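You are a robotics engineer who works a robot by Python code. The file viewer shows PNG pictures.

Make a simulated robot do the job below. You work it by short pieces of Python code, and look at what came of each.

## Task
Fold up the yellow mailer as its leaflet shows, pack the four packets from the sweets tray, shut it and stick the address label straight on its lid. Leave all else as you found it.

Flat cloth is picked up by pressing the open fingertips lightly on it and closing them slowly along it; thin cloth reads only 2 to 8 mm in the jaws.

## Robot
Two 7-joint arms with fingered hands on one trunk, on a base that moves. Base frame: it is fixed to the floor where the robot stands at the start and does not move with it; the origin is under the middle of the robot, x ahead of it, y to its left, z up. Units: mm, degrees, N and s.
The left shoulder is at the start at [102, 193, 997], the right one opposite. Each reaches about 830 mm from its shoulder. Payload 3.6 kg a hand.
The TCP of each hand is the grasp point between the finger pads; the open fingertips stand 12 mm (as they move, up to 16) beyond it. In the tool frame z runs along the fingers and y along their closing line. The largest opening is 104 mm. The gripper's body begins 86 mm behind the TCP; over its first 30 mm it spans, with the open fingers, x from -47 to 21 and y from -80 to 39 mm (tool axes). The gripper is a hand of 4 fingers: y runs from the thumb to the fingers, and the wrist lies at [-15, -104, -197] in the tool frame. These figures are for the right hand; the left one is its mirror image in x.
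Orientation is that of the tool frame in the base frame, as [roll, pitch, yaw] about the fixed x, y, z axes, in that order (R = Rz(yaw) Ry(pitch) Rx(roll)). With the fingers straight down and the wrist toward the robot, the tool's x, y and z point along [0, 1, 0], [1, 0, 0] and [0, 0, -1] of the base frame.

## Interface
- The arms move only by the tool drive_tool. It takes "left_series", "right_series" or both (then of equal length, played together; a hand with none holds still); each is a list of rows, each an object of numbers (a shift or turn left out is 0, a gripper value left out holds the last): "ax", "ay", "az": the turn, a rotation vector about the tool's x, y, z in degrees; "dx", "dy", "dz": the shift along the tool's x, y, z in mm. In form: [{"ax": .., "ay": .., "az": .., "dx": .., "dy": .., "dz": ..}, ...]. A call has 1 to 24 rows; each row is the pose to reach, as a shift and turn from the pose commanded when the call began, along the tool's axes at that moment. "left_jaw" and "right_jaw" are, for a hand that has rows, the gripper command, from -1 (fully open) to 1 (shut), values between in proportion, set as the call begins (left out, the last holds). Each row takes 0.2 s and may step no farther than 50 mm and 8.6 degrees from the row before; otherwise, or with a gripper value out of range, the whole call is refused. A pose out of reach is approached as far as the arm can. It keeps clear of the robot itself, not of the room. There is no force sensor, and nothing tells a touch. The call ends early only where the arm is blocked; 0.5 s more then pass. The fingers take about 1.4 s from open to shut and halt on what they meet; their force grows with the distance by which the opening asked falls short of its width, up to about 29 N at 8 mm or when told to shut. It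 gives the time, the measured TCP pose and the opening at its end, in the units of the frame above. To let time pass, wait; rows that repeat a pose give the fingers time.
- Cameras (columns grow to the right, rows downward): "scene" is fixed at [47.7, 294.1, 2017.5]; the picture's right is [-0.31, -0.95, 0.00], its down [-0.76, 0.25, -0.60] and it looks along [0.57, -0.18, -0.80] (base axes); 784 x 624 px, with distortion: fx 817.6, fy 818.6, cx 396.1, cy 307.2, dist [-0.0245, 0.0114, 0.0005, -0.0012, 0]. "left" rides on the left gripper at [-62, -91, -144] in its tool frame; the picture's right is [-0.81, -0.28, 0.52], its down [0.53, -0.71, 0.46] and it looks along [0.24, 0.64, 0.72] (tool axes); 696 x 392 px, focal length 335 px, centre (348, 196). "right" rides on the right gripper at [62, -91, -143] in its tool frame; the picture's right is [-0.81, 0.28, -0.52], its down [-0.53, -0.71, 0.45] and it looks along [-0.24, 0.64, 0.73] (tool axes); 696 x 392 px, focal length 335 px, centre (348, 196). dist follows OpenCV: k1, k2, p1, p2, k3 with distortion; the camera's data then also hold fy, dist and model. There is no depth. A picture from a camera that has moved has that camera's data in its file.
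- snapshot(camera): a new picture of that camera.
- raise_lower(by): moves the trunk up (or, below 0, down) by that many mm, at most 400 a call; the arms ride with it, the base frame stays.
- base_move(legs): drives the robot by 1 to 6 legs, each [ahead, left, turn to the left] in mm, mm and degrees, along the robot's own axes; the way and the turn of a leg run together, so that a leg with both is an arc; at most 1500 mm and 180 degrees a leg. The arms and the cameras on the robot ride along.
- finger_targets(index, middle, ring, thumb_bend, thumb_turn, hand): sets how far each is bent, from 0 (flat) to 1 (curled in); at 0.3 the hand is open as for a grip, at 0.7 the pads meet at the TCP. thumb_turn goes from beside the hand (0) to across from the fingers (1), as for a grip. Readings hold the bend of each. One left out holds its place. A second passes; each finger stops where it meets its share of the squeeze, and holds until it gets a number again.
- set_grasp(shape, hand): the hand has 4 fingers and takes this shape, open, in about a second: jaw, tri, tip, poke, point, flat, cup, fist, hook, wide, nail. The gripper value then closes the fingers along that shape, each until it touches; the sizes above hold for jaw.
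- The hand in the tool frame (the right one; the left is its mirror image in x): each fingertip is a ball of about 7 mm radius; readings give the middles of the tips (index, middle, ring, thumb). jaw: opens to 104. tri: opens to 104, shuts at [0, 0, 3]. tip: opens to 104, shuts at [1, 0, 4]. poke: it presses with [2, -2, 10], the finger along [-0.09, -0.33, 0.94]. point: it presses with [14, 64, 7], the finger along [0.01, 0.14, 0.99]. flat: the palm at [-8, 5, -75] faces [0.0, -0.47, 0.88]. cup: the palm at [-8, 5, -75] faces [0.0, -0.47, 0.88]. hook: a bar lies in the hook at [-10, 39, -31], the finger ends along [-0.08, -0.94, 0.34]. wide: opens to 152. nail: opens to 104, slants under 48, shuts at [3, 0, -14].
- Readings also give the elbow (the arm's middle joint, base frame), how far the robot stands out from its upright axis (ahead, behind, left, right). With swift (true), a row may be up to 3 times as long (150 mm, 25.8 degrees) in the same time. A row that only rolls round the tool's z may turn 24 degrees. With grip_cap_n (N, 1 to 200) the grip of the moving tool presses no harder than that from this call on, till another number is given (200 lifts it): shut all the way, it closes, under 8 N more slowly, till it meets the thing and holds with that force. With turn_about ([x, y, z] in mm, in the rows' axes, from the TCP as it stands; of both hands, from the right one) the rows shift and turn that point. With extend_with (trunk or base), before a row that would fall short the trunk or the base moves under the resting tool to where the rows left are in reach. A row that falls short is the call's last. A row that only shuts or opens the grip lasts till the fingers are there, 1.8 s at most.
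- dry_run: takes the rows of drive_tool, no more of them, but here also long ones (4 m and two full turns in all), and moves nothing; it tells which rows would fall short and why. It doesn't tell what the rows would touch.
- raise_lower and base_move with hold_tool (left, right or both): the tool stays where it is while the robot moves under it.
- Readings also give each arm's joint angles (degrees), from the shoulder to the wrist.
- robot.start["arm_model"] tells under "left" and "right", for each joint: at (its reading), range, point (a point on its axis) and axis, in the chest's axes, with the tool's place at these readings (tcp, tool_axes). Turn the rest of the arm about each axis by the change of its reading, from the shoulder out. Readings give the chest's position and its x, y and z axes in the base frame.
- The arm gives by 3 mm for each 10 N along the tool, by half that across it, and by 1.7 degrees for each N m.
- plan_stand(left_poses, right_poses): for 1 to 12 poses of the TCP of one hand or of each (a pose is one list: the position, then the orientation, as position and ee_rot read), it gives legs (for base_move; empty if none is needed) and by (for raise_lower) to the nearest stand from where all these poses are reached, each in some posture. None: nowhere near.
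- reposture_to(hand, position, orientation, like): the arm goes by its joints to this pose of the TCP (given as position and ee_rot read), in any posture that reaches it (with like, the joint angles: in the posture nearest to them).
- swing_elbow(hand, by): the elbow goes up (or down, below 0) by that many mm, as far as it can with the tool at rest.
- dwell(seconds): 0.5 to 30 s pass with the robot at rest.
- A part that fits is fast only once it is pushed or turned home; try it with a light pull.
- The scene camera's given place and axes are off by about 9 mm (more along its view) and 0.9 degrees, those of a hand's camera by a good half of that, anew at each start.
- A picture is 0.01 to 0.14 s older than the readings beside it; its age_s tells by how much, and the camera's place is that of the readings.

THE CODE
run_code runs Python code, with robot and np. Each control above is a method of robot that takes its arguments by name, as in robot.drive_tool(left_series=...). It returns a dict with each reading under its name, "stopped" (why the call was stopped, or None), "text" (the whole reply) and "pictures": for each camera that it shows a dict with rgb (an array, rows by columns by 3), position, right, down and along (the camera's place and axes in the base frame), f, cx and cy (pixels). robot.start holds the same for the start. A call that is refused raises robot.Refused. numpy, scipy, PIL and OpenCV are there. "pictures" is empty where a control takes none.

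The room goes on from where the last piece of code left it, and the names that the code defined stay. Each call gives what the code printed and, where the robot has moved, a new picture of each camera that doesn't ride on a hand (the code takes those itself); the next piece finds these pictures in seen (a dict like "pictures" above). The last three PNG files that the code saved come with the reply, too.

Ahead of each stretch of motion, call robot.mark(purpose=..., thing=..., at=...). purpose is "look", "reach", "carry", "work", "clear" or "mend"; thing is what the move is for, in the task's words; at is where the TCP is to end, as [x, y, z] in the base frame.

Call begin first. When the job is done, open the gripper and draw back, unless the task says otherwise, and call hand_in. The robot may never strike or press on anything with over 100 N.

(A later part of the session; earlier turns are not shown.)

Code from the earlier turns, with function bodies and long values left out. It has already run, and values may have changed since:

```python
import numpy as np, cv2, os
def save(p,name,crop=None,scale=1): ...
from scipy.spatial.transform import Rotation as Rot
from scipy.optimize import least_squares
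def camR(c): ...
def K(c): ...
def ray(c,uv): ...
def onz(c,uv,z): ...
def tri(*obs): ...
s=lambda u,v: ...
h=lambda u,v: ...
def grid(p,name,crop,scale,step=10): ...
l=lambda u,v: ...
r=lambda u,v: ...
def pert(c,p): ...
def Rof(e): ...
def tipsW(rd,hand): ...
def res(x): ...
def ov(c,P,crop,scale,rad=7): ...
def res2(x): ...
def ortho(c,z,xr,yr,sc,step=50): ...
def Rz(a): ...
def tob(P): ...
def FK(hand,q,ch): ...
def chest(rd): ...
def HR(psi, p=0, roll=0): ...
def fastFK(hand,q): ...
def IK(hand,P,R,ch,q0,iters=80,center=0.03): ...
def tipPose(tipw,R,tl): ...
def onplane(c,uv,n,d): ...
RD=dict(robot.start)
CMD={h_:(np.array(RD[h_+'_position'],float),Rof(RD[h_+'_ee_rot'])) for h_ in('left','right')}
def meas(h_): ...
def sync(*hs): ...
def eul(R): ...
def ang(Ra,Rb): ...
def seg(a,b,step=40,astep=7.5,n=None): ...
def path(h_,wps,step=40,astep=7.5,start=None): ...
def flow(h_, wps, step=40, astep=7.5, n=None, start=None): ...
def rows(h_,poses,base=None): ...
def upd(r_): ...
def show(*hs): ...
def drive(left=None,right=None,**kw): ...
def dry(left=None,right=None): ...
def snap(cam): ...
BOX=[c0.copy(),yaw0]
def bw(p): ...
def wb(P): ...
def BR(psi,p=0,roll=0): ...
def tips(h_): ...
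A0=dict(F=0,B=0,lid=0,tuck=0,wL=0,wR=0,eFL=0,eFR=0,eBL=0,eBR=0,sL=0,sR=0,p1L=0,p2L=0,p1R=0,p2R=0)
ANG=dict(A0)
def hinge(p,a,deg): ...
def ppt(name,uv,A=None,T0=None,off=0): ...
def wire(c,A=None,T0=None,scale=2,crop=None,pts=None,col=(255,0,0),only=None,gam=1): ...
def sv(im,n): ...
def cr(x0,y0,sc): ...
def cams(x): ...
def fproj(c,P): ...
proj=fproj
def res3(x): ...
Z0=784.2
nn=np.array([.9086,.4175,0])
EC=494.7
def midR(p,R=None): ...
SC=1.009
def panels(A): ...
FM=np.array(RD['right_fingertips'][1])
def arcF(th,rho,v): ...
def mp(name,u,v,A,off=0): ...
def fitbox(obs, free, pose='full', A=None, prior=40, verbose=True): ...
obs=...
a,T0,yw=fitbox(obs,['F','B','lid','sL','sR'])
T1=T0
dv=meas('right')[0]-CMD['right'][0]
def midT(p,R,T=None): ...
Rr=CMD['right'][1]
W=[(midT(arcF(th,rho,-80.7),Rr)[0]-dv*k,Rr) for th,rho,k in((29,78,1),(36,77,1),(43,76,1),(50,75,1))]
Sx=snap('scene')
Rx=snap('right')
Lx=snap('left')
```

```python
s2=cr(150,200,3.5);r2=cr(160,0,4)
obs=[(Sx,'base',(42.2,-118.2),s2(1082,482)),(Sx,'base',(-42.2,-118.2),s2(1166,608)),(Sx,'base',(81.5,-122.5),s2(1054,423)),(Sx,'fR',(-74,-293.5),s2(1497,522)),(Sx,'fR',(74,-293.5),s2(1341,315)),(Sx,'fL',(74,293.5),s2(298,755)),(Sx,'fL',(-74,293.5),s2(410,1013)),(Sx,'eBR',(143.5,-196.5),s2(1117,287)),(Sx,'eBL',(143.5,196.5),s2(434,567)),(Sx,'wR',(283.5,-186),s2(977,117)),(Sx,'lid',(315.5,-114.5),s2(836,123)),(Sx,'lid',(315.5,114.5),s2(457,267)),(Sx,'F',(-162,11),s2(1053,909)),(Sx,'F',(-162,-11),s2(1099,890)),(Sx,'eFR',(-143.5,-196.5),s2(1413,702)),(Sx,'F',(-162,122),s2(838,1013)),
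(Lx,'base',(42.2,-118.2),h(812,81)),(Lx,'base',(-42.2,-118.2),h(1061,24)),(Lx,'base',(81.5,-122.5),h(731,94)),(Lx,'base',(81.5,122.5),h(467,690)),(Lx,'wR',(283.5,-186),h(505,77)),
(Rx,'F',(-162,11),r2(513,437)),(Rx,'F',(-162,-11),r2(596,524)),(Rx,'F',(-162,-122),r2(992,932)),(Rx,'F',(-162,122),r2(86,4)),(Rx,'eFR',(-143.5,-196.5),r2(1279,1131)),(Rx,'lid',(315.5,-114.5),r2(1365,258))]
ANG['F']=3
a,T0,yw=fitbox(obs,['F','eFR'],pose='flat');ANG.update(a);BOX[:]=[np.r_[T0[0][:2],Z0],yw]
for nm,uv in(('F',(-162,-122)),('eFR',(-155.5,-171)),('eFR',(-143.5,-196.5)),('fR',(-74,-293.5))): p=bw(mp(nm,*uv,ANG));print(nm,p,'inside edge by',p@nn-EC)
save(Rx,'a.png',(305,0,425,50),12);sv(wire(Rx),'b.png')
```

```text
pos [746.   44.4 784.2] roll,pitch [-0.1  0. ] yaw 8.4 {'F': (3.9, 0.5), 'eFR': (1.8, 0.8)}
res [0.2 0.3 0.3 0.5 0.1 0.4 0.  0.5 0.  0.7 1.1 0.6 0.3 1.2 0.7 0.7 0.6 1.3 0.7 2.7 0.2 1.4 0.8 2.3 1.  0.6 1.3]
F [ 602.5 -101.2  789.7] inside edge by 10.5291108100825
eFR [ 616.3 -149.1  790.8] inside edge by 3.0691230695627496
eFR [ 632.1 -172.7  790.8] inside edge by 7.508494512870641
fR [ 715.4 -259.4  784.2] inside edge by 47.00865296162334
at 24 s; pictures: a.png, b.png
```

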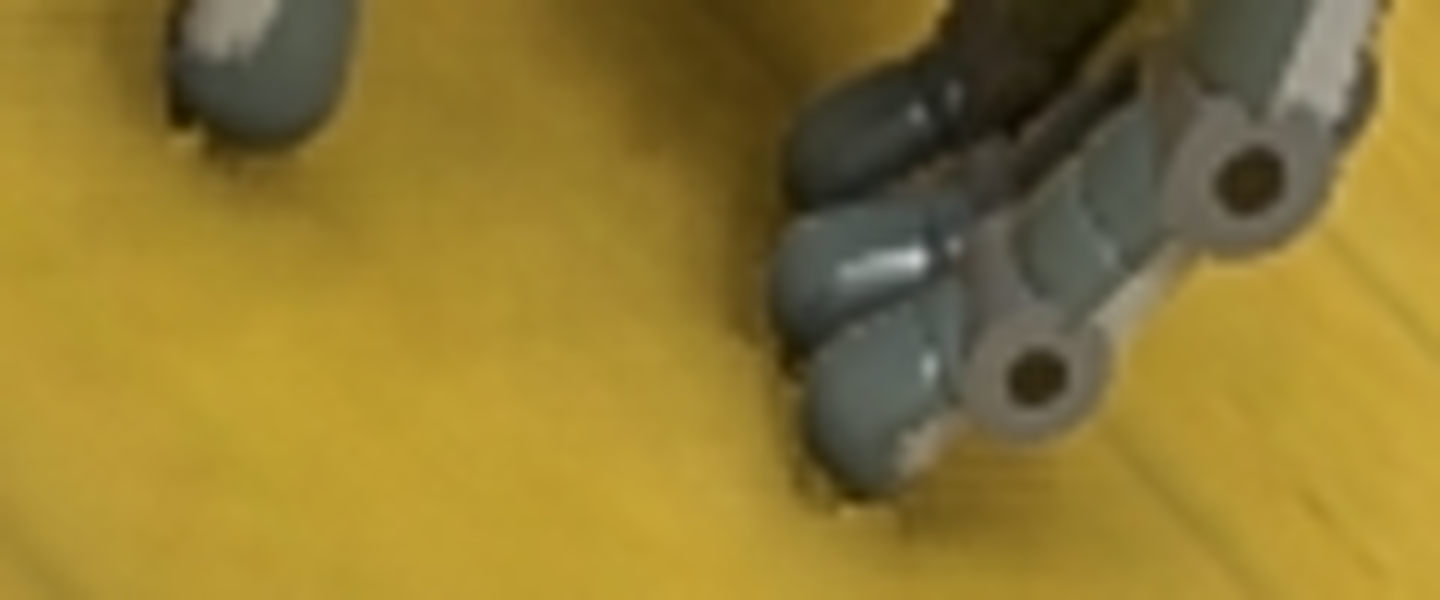

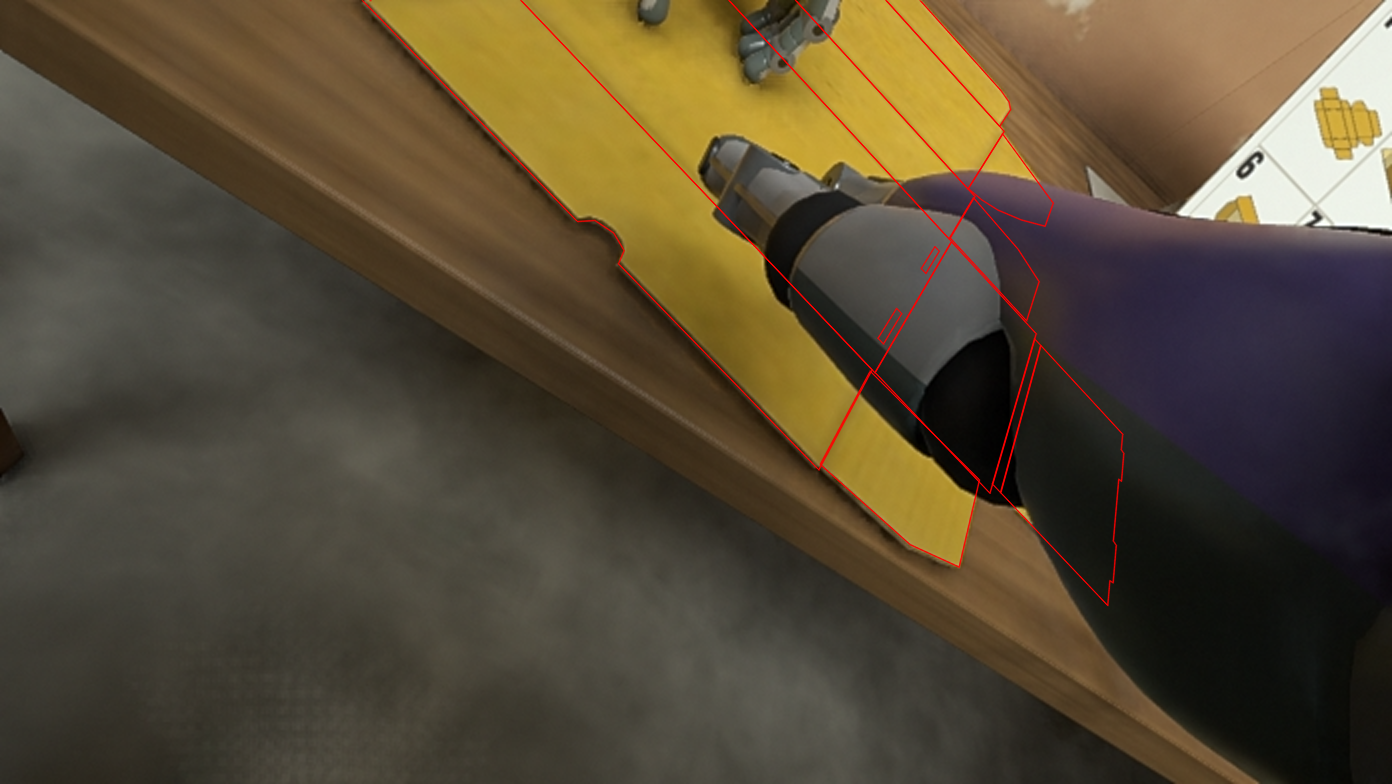

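```python
Dfr=onz(Sx,s2(380,445),782.6);Dfl=onz(Sx,s2(163,513),782.6);print(Dfr,Dfl)
ex=np.array([np.cos(np.radians(2.5)),np.sin(np.radians(2.5))]);ey=np.array([-ex[1],ex[0]])
def dclear(c,yaw):
    m=1e9
    for n,(T,pl) in panels(A0).items():
        Q=np.array(pl);Q=np.vstack([Q+(np.roll(Q,-1,0)-Q)*t for t in np.linspace(0,1,8)])@Rz(yaw)[:2,:2].T+c[:2]
        d=Q-Dfr[:2];a_,b_=d@ex,d@ey
        m=min(m,np.hypot(np.maximum(0,np.maximum(-a_,a_-110)),np.maximum(0,-b_)).min())
    return m
YT=24.68;Bt=np.array([657,-13,Z0])
def blankpath(t):
    return BOX[0]+(Bt-BOX[0])*(1-(1-t)**1.5),BOX[1]+(YT-BOX[1])*t**2
for t in np.linspace(0,1,11): c,y=blankpath(t);print(round(t,1),c,round(y,1),round(dclear(c,y),1))
IX={'right':np.array([6.2,58,3.]),'left':np.array([-6.2,58,3.])}
def ixpose(h_,pw,psi,p=15): return tipPose(pw,HR(psi,p),IX[h_])
ZT=782.6
pl=flow('left',[(CMD['left'][0]+[-4,10,35],CMD['left'][1]),ixpose('left',np.r_[bw([92,224,0])[:2],ZT+45],0)])
pr=flow('right',[ixpose('right',np.r_[bw([0,-170,0])[:2],ZT+70],15),ixpose('right',np.r_[bw([92,-224,0])[:2],ZT+45],10)])
dry(left=pl,right=pr)
```

```text
[943.2 271.5 782.6] [936.5 386.5 782.6]
0.0 [746.   44.4 784.2] 8.4 2.2
0.1 [733.   36.  784.2] 8.6 9.2
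0.2 [720.7  28.1 784.2] 9.1 14.4
0.3 [709.1  20.6 784.2] 9.9 17.6
0.4 [698.4  13.7 784.2] 11.0 19.0
0.5 [688.5   7.3 784.2] 12.5 25.0
0.6 [679.5   1.5 784.2] 14.3 37.1
0.7 [671.6  -3.6 784.2] 16.4 49.5
0.8 [665.   -7.9 784.2] 18.8 55.8
0.9 [659.8 -11.2 784.2] 21.6 43.2
1.0 [657.  -13.  784.2] 24.7 27.9
every row is in reach
left fingertips at the last pose, as now bent (base frame): [[781.0, 279.0, 822.0], [780.0, 296.0, 821.0], [781.0, 312.0, 826.0], [716.0, 285.0, 805.0]]
right fingertips at the last pose, as now bent (base frame): [[898.0, -153.0, 864.0], [912.0, -173.0, 862.0], [908.0, -197.0, 864.0], [850.0, -133.0, 876.0]]
at 24 s; pictures: scene
```

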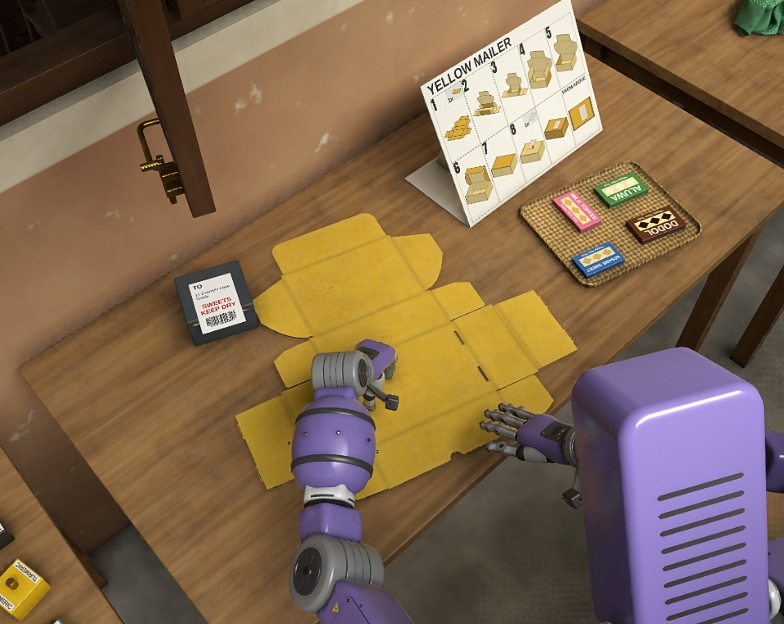

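```python
robot.mark(purpose='mend',thing='yellow mailer, pull it square to the table edge',at=pl[-1][0].round().tolist())
n=max(len(pl),len(pr))
pl=flow('left',[(CMD['left'][0]+[-4,10,35],CMD['left'][1]),ixpose('left',np.r_[bw([92,224,0])[:2],ZT+50],0)],n=n)
drive(left=pl,right=pr)
upd(robot.finger_targets(hand='left',index=.3,middle=0,ring=0,thumb_bend=.7,thumb_turn=0))
upd(robot.finger_targets(hand='right',index=.3))
show();print(RD['left_fingertips'],RD['right_fingertips'],RD['left_bend'],RD['right_bend'])
Sx=snap('scene');Rx=snap('right');Lx=snap('left')
sv(wire(Sx,crop=(220,200,620,520),scale=4,pts=np.vstack([tips('right'),tips('left')])),'a.png');sv(wire(Lx,pts=tips('left')),'b.png');sv(wire(Rx,pts=tips('right')),'c.png')
```

```text
left pos [750.8 287.2 819.3] dev [ 3.3  1.5 -1.2] rotdev [-0.  -0.2 -0. ] w 91.4 q [ 69.  35. -27.  80.  29. -52.  20.] elbow [316. 358. 939.]
right pos [ 814.4 -180.5  813.3] dev [-0.5 -0.8 -2.2] rotdev [ 0. -0. -0.] w 42.0 q [ 92.  27. -61.  57.  43. -38.  22.] elbow [ 396. -313. 1002.]
[[-5.5, 57.2, 3.6], [11.4, 106.5, -18.8], [32.9, 96.7, -24.1], [-86.5, 8.2, -45.7]] [[6.7, 70.5, -3.4], [-10.3, 106.3, -19.4], [-32.3, 97.8, -24.2], [39.8, 55.8, -46.1]] [0.31, 0.0, 0.0, 0.4, 0.19] [0.22, 0.0, 0.0, 0.7, 0.0]
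at 29 s; pictures: scene, a.png, b.png, c.png
```

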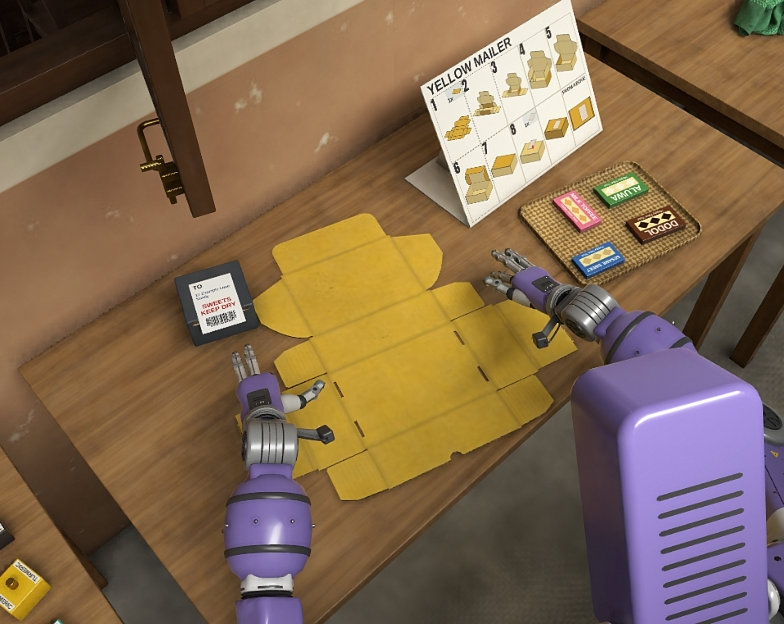

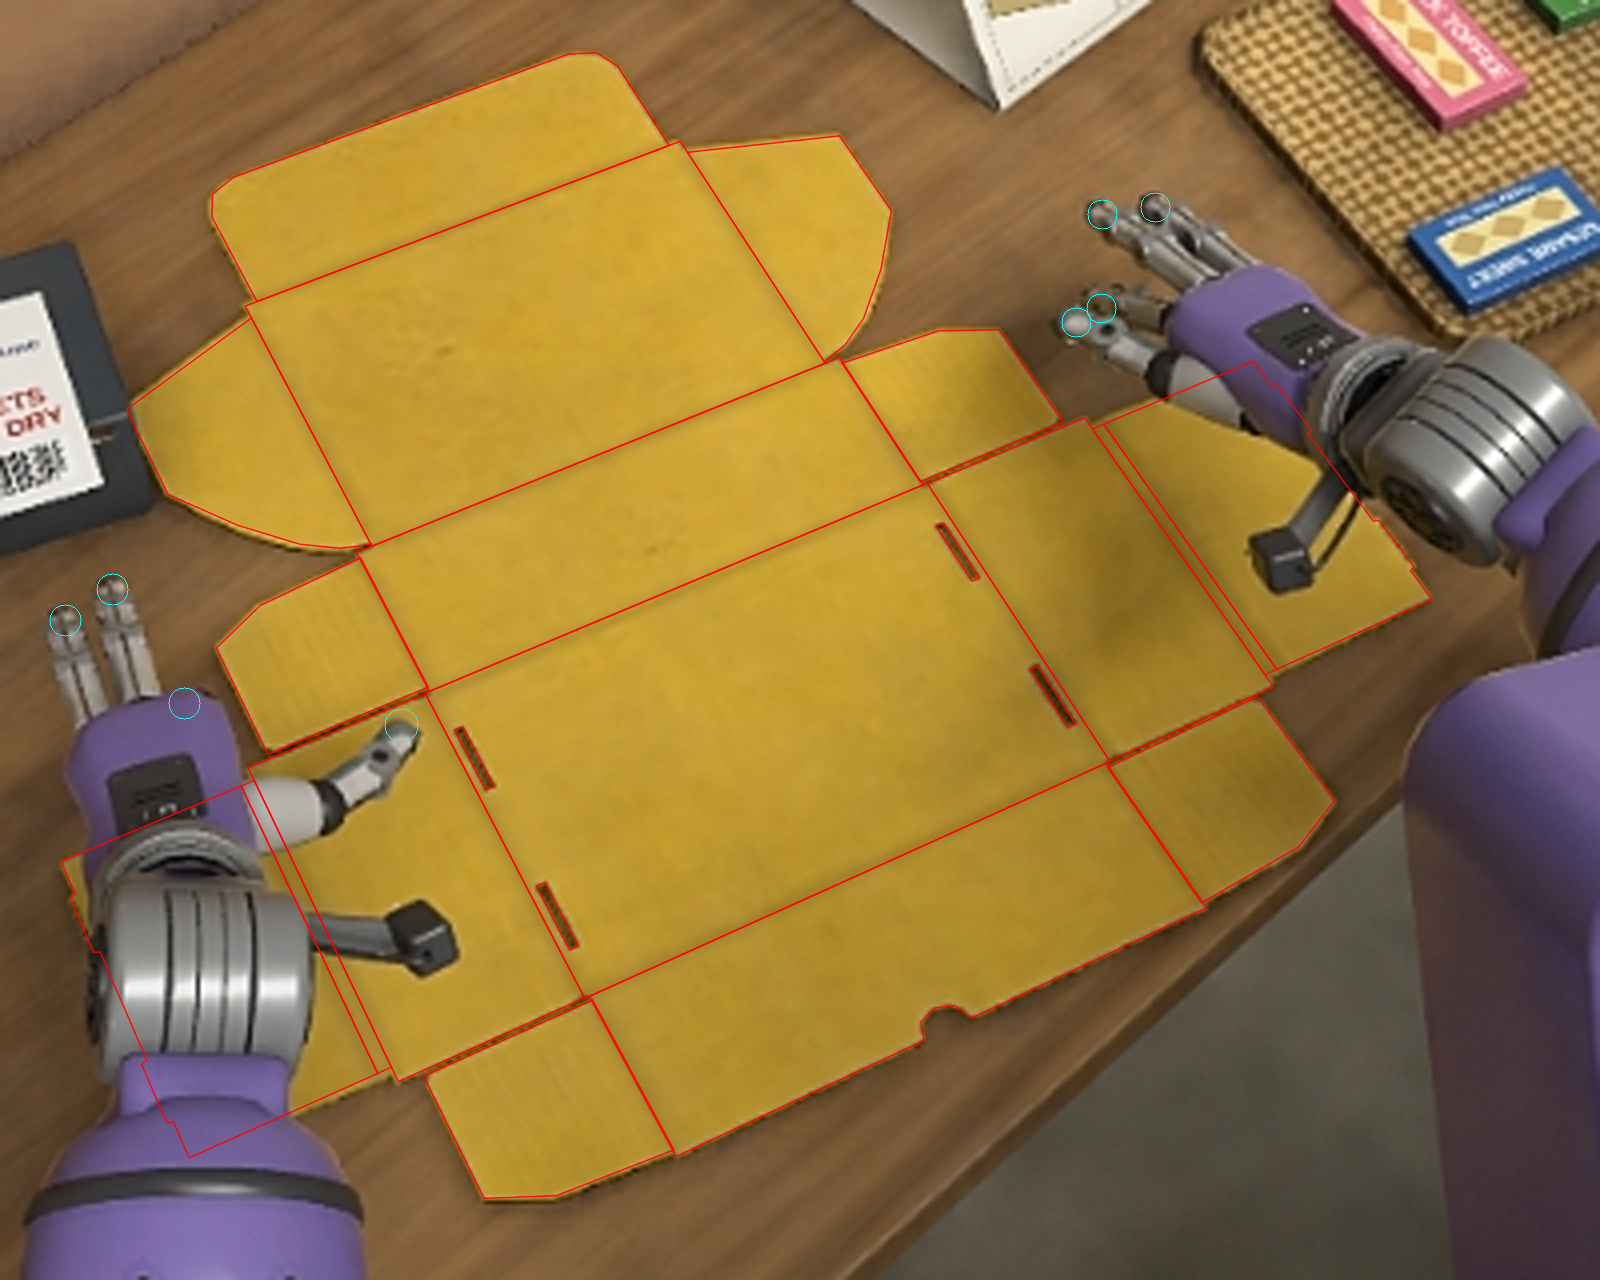

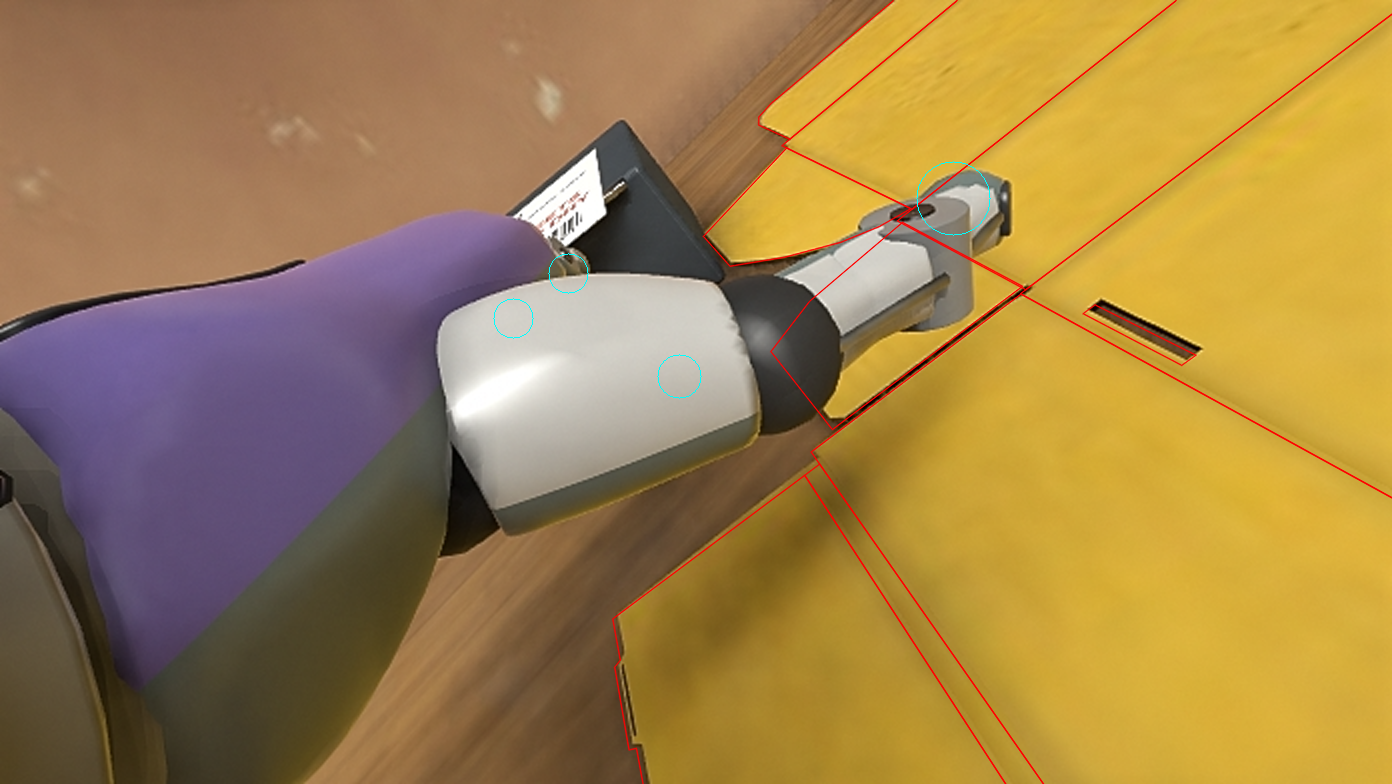

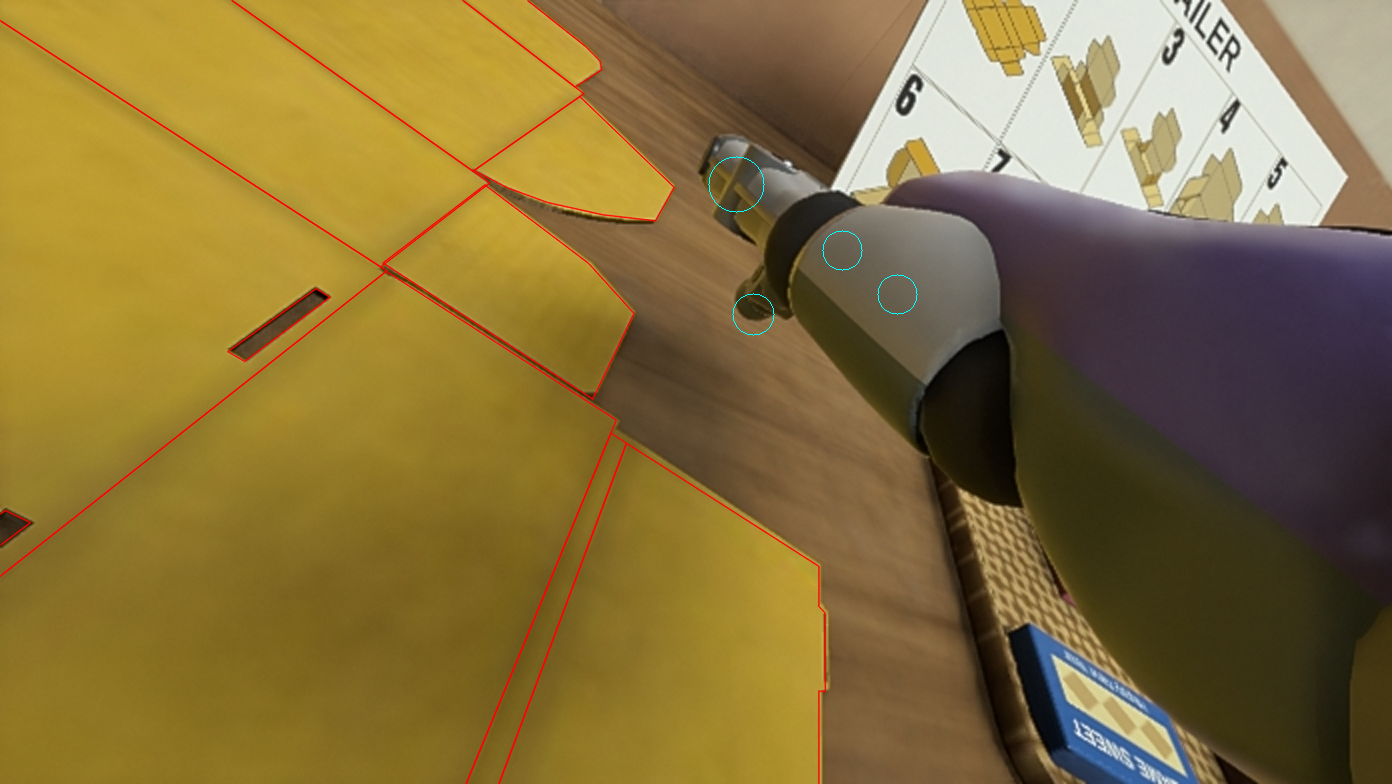

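```python
def psync(*hs):
    for h_ in hs or('left','right'): CMD[h_]=(meas(h_)[0],CMD[h_][1])
psync()
IX['left']=np.array([-5.8,57.8,3.3])
robot.mark(purpose='mend',thing='yellow mailer, pull it square to the table edge',at=ixpose('left',np.r_[bw([87,219,0])[:2],788],0)[0].round().tolist())
pl=path('left',[ixpose('left',np.r_[bw([88,220,0])[:2],ZT+16],0)+(12,),ixpose('left',np.r_[bw([87,219,0])[:2],ZT+5.3],0)+(4,)])
pr=path('right',[ixpose('right',np.r_[bw([88,-221,0])[:2],ZT+16],10)+(12,),ixpose('right',np.r_[bw([87,-220,0])[:2],ZT+5.3],10)+(4,)])
drive(left=pl,right=pr);show();print(wb(tips('left')),wb(tips('right')),RD['left_bend'],RD['right_bend'])
```

```text
left pos [742.1 277.9 778.7] dev [-1.3 -1.7  2.6] rotdev [-0.  -0.2 -0. ] w 100.5 q [ 65.  33. -28.  78.  25. -48.  21.] elbow [305. 350. 923.]
right pos [ 810.5 -175.6  777.2] dev [1.1 0.9 1.4] rotdev [ 0. -0. -0.] w 46.0 q [ 89.  25. -61.  53.  41. -34.  23.] elbow [ 390. -303.  988.]
[[ 85.  217.9   6. ]
 [128.7 228.5  40.6]
 [121.1 251.4  43.1]
 [ 10.4 141.   49.4]] [[  87.6 -220.3    4.6]
 [ 129.6 -234.7   39.3]
 [ 120.7 -256.9   41.7]
 [  72.5 -186.1   52. ]] [0.31, 0.0, 0.0, 0.34, 0.18] [0.31, 0.0, 0.0, 0.72, 0.06]
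at 31 s; pictures: scene
```

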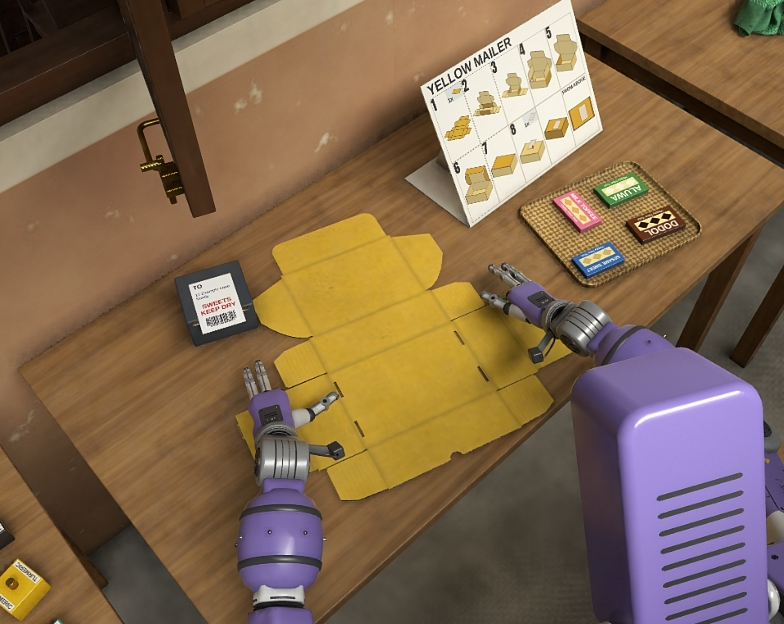

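```python
def cpt(t,p): c,y=blankpath(t);q=c+Rz(y)@np.array([p[0],p[1],0]);q[2]=ZT+5.3;return q
ts=np.linspace(0,1,19)
pl=[ixpose('left',cpt(t,(80,215)),0) for t in ts];pr=[ixpose('right',cpt(t,(79,-218)),10) for t in ts]
t=dry(left=pl,right=pr)
if 'every row is in reach' in t:
    robot.mark(purpose='mend',thing='yellow mailer, pull it square to the table edge',at=pl[-1][0].round().tolist())
    drive(left=pl,right=pr);show()
    BOX[:]=[Bt.copy(),YT]
    Sx=snap('scene');Rx=snap('right');Lx=snap('left')
    sv(wire(Sx,crop=(240,230,640,570),scale=4,pts=np.vstack([tips('right'),tips('left')])),'a.png');sv(wire(Lx,pts=tips('left')),'b.png');sv(wire(Rx,pts=tips('right')),'c.png')
```

```text
every row is in reach
left fingertips at the last pose, as now bent (base frame): [[637.0, 214.0, 790.0], [678.0, 231.0, 824.0], [668.0, 253.0, 827.0], [574.0, 127.0, 833.0]]
right fingertips at the last pose, as now bent (base frame): [[819.0, -178.0, 790.0], [863.0, -186.0, 825.0], [858.0, -210.0, 827.0], [801.0, -146.0, 838.0]]
left pos [582.1 219.9 778.6] dev [-1.1 -1.7  2.5] rotdev [0.2 0.1 0. ] w 104.5 q [ 37.  41. -23. 120.  10. -62.  41.] elbow [191. 391. 890.]
right pos [ 766.8 -193.1  779.4] dev [1.9 1.  3.6] rotdev [-0.   0.1 -0. ] w 45.2 q [ 83.  35. -60.  71.  35. -38.  32.] elbow [ 356. -350.  978.]
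at 35 s; pictures: scene, a.png, b.png, c.png
```

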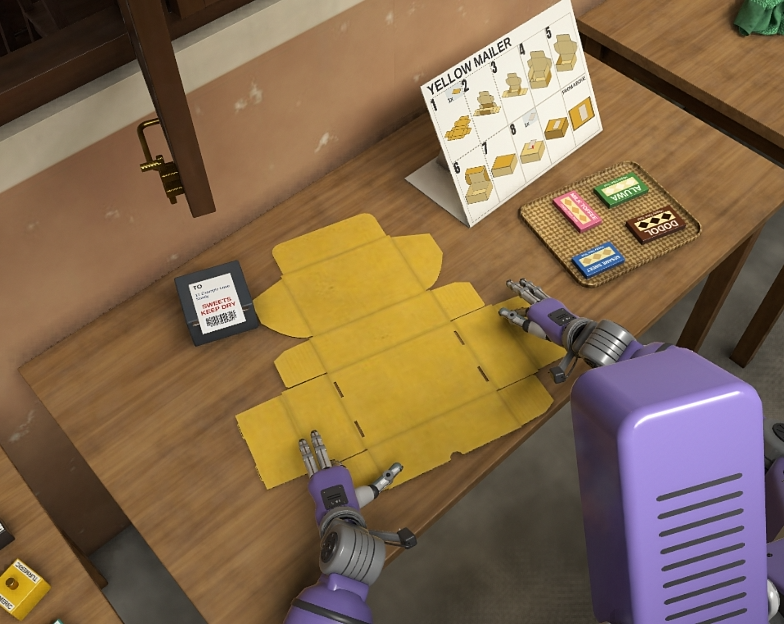

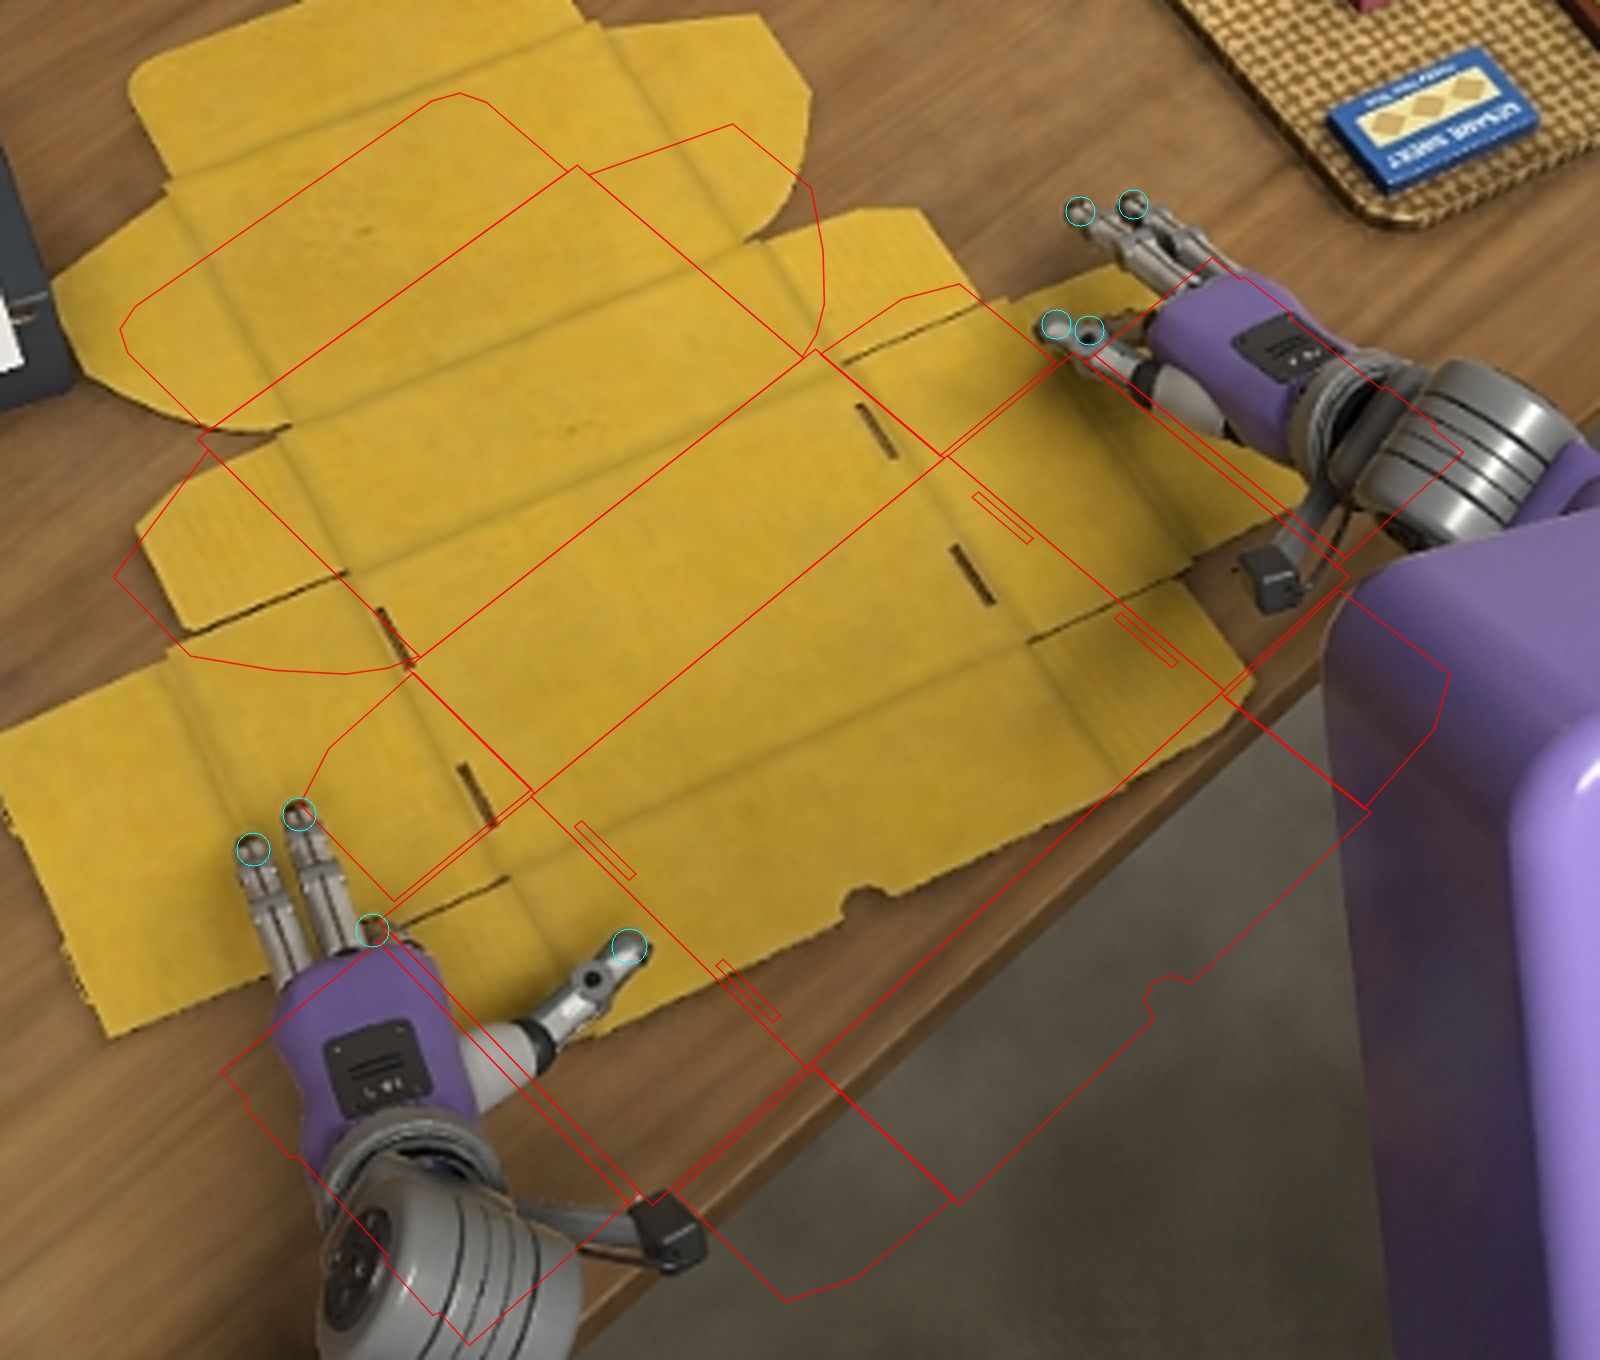

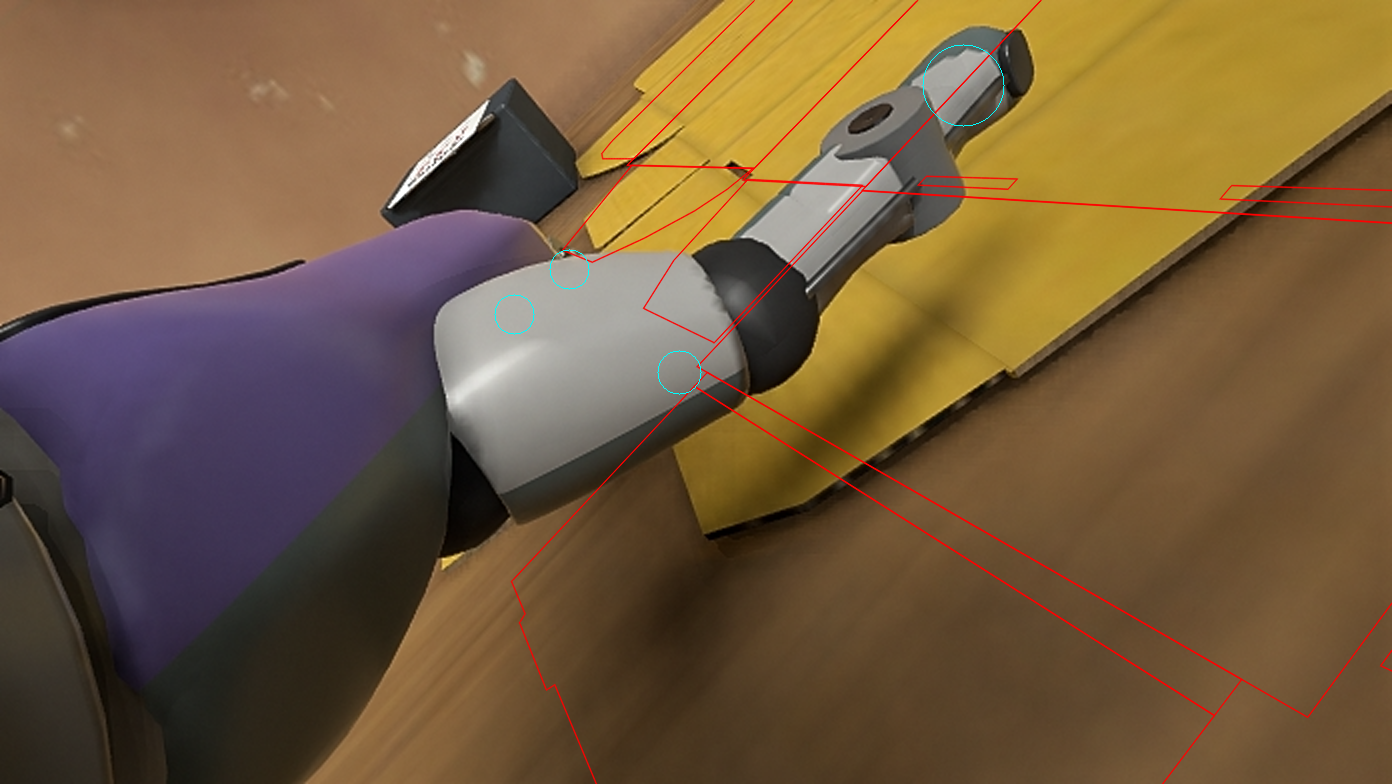

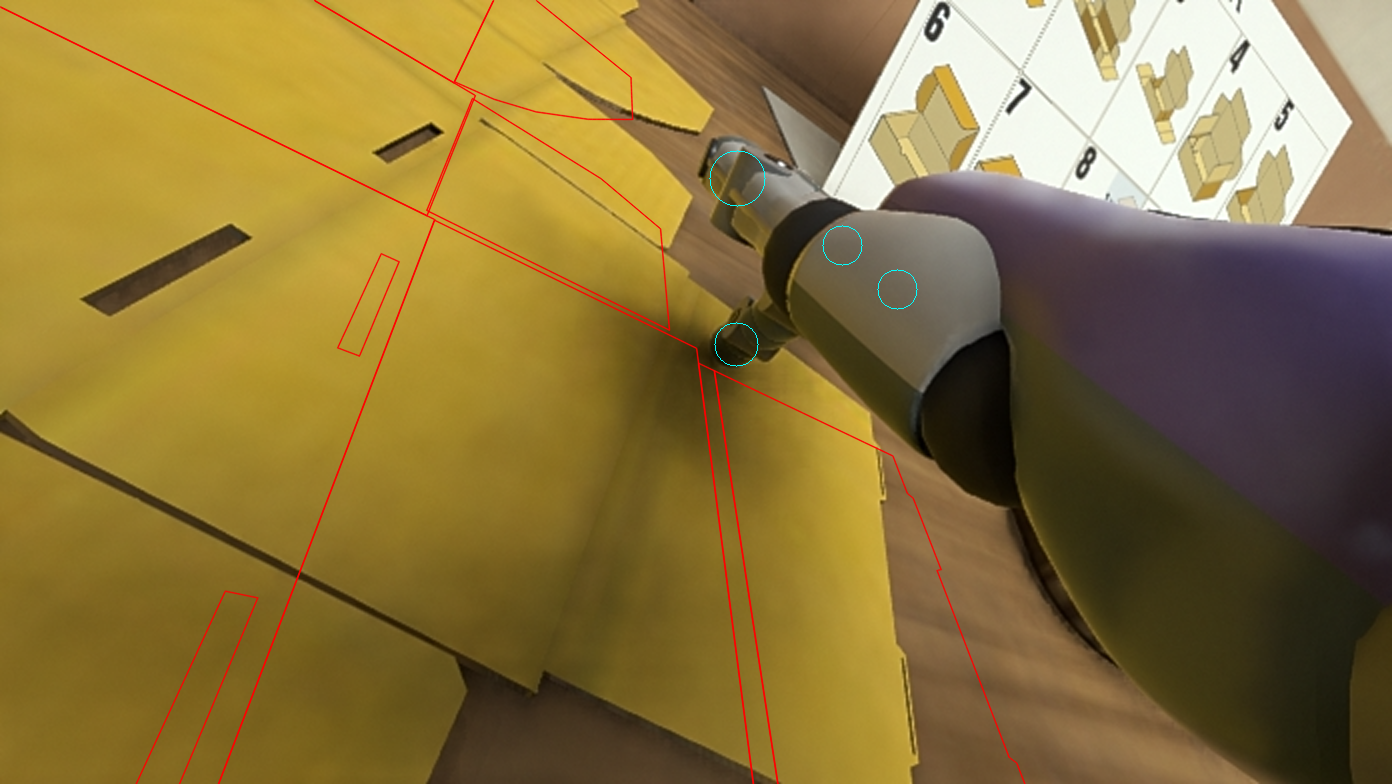

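```python
BOX[:]=[np.array([746.,44.4,Z0]),8.4]
zc=785.0
gl=ixpose('left',np.r_[bw([88,220,0])[:2],zc],0);gr=ixpose('right',np.r_[bw([87,-221,0])[:2],zc],10)
up=lambda g,d:(g[0]+[0,0,d],g[1])
robot.mark(purpose='mend',thing='yellow mailer, pull it square to the table edge',at=gl[0].round().tolist())
pl=flow('left',[(CMD['left'][0]+[8,3,16],CMD['left'][1]),(gl[0]+[-15,-5,24],gl[1]),up(gl,10)],n=8)+[up(gl,5),up(gl,2),gl]
pr=flow('right',[(CMD['right'][0]+[8,3,12],CMD['right'][1]),(gr[0]+[-8,-3,18],gr[1]),up(gr,10)],n=8)+[up(gr,5),up(gr,2),gr]
drive(left=pl,right=pr);show();print(tips('left')[0],tips('right')[0],RD['left_fingertips'][0],RD['right_fingertips'][0],RD['left_bend'],RD['right_bend'])
Rx=snap('right');save(Rx,'a.png',(310,120,430,220),10)
```

```text
left pos [742.6 277.3 775.6] dev [-1.6 -3.4  2.4] rotdev [ 0.2  0.1 -0.1] w 104.5 q [ 65.  33. -27.  78.  25. -48.  20.] elbow [304. 350. 921.]
right pos [ 809.1 -176.8  774.9] dev [-0.4  0.7  2. ] rotdev [ 0. -0. -0.] w 45.2 q [ 88.  25. -61.  54.  41. -33.  23.] elbow [ 389. -301.  987.]
[798.8 271.7 786.8] [ 865.4 -161.   787.1] [-5.5, 57.2, 3.6] [5.8, 59.4, 3.3] [0.31, 0.0, 0.0, 0.34, 0.13] [0.3, 0.0, 0.0, 0.72, 0.06]
at 38 s; pictures: scene, a.png
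```

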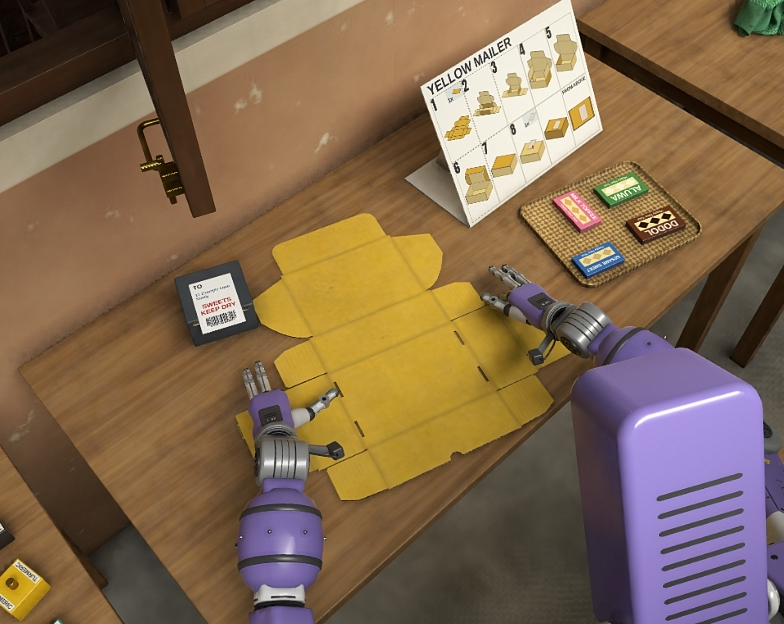

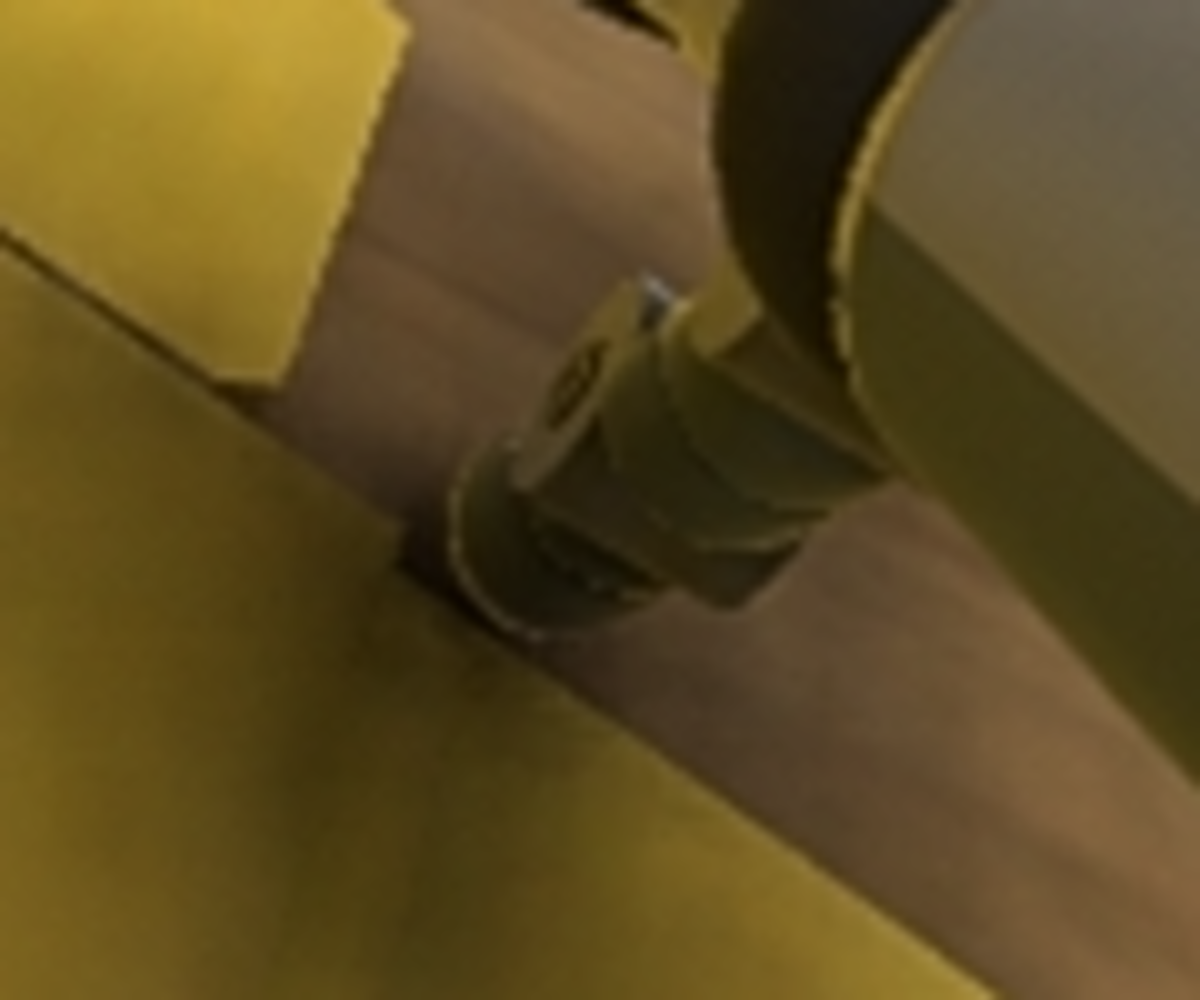

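```python
drive(left=[up(CMD['left'],-1.5),up(CMD['left'],-3)],right=[up(CMD['right'],-1.5),up(CMD['right'],-3)]);show();print(tips('left')[0],tips('right')[0],RD['left_fingertips'][0],RD['right_fingertips'][0],RD['left_bend'],RD['right_bend'])
```

```text
left pos [740.1 278.7 773.8] dev [-4.1 -2.   3.6] rotdev [ 0.2 -0.  -0. ] w 105.1 q [ 64.  33. -27.  78.  25. -48.  20.] elbow [303. 348. 922.]
right pos [ 809.3 -177.4  773.2] dev [-0.2  0.1  3.3] rotdev [ 0.1 -0.1 -0. ] w 45.4 q [ 88.  25. -61.  53.  41. -33.  22.] elbow [ 389. -300.  986.]
[797.4 272.7 786.8] [ 865.3 -162.   786.3] [-6.0, 58.7, 2.3] [5.5, 59.3, 2.4] [0.3, 0.0, 0.0, 0.34, 0.13] [0.31, 0.0, 0.0, 0.72, 0.06]
at 39 s; pictures: scene
```

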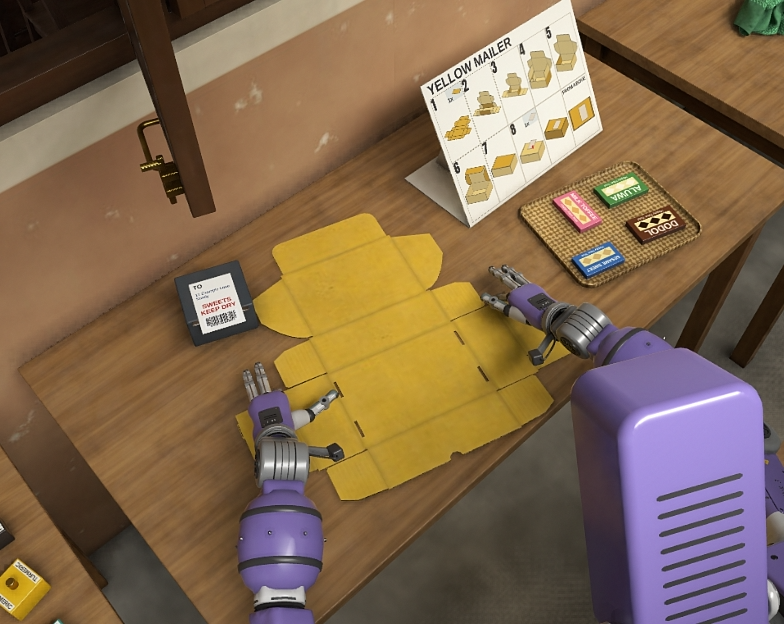

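```python
ZT=779.9
def cpt(t,p): c,y=blankpath(t);q=c+Rz(y)@np.array([p[0],p[1],0]);q[2]=781.0;return q
ts=np.r_[0,.03,.07,np.linspace(.12,1,16)]
PL=[ixpose('left',cpt(t,(83,216.5)),0) for t in ts];PR=[ixpose('right',cpt(t,(80,-218)),10) for t in ts]
robot.mark(purpose='mend',thing='yellow mailer, pull it square to the table edge',at=PL[-1][0].round().tolist())
drive(left=PL[:5],right=PR[:5]);show();print(tips('left')[0],tips('right')[0],blankpath(ts[4]))
c,y=blankpath(ts[4]);Sx=snap('scene');sv(wire(Sx,T0=(c,Rz(y)),crop=(220,200,620,520),scale=4),'a.png')
```

```text
left pos [711.8 260.4 771.2] dev [-3.2 -1.9  2. ] rotdev [ 0.2 -0.  -0. ] w 104.0 q [ 59.  34. -26.  87.  21. -51.  25.] elbow [282. 357. 903.]
right pos [ 782.9 -189.   772.1] dev [1.7 0.2 3.2] rotdev [ 0.2 -0.3 -0. ] w 47.1 q [ 85.  32. -61.  65.  37. -35.  30.] elbow [ 369. -337.  981.]
[775.7 250.  788.1] [ 838.8 -176.4  785.8] (array([723.2,  29.7, 784.2]), np.float64(8.919686542222223))
at 40 s; pictures: scene, a.png
```

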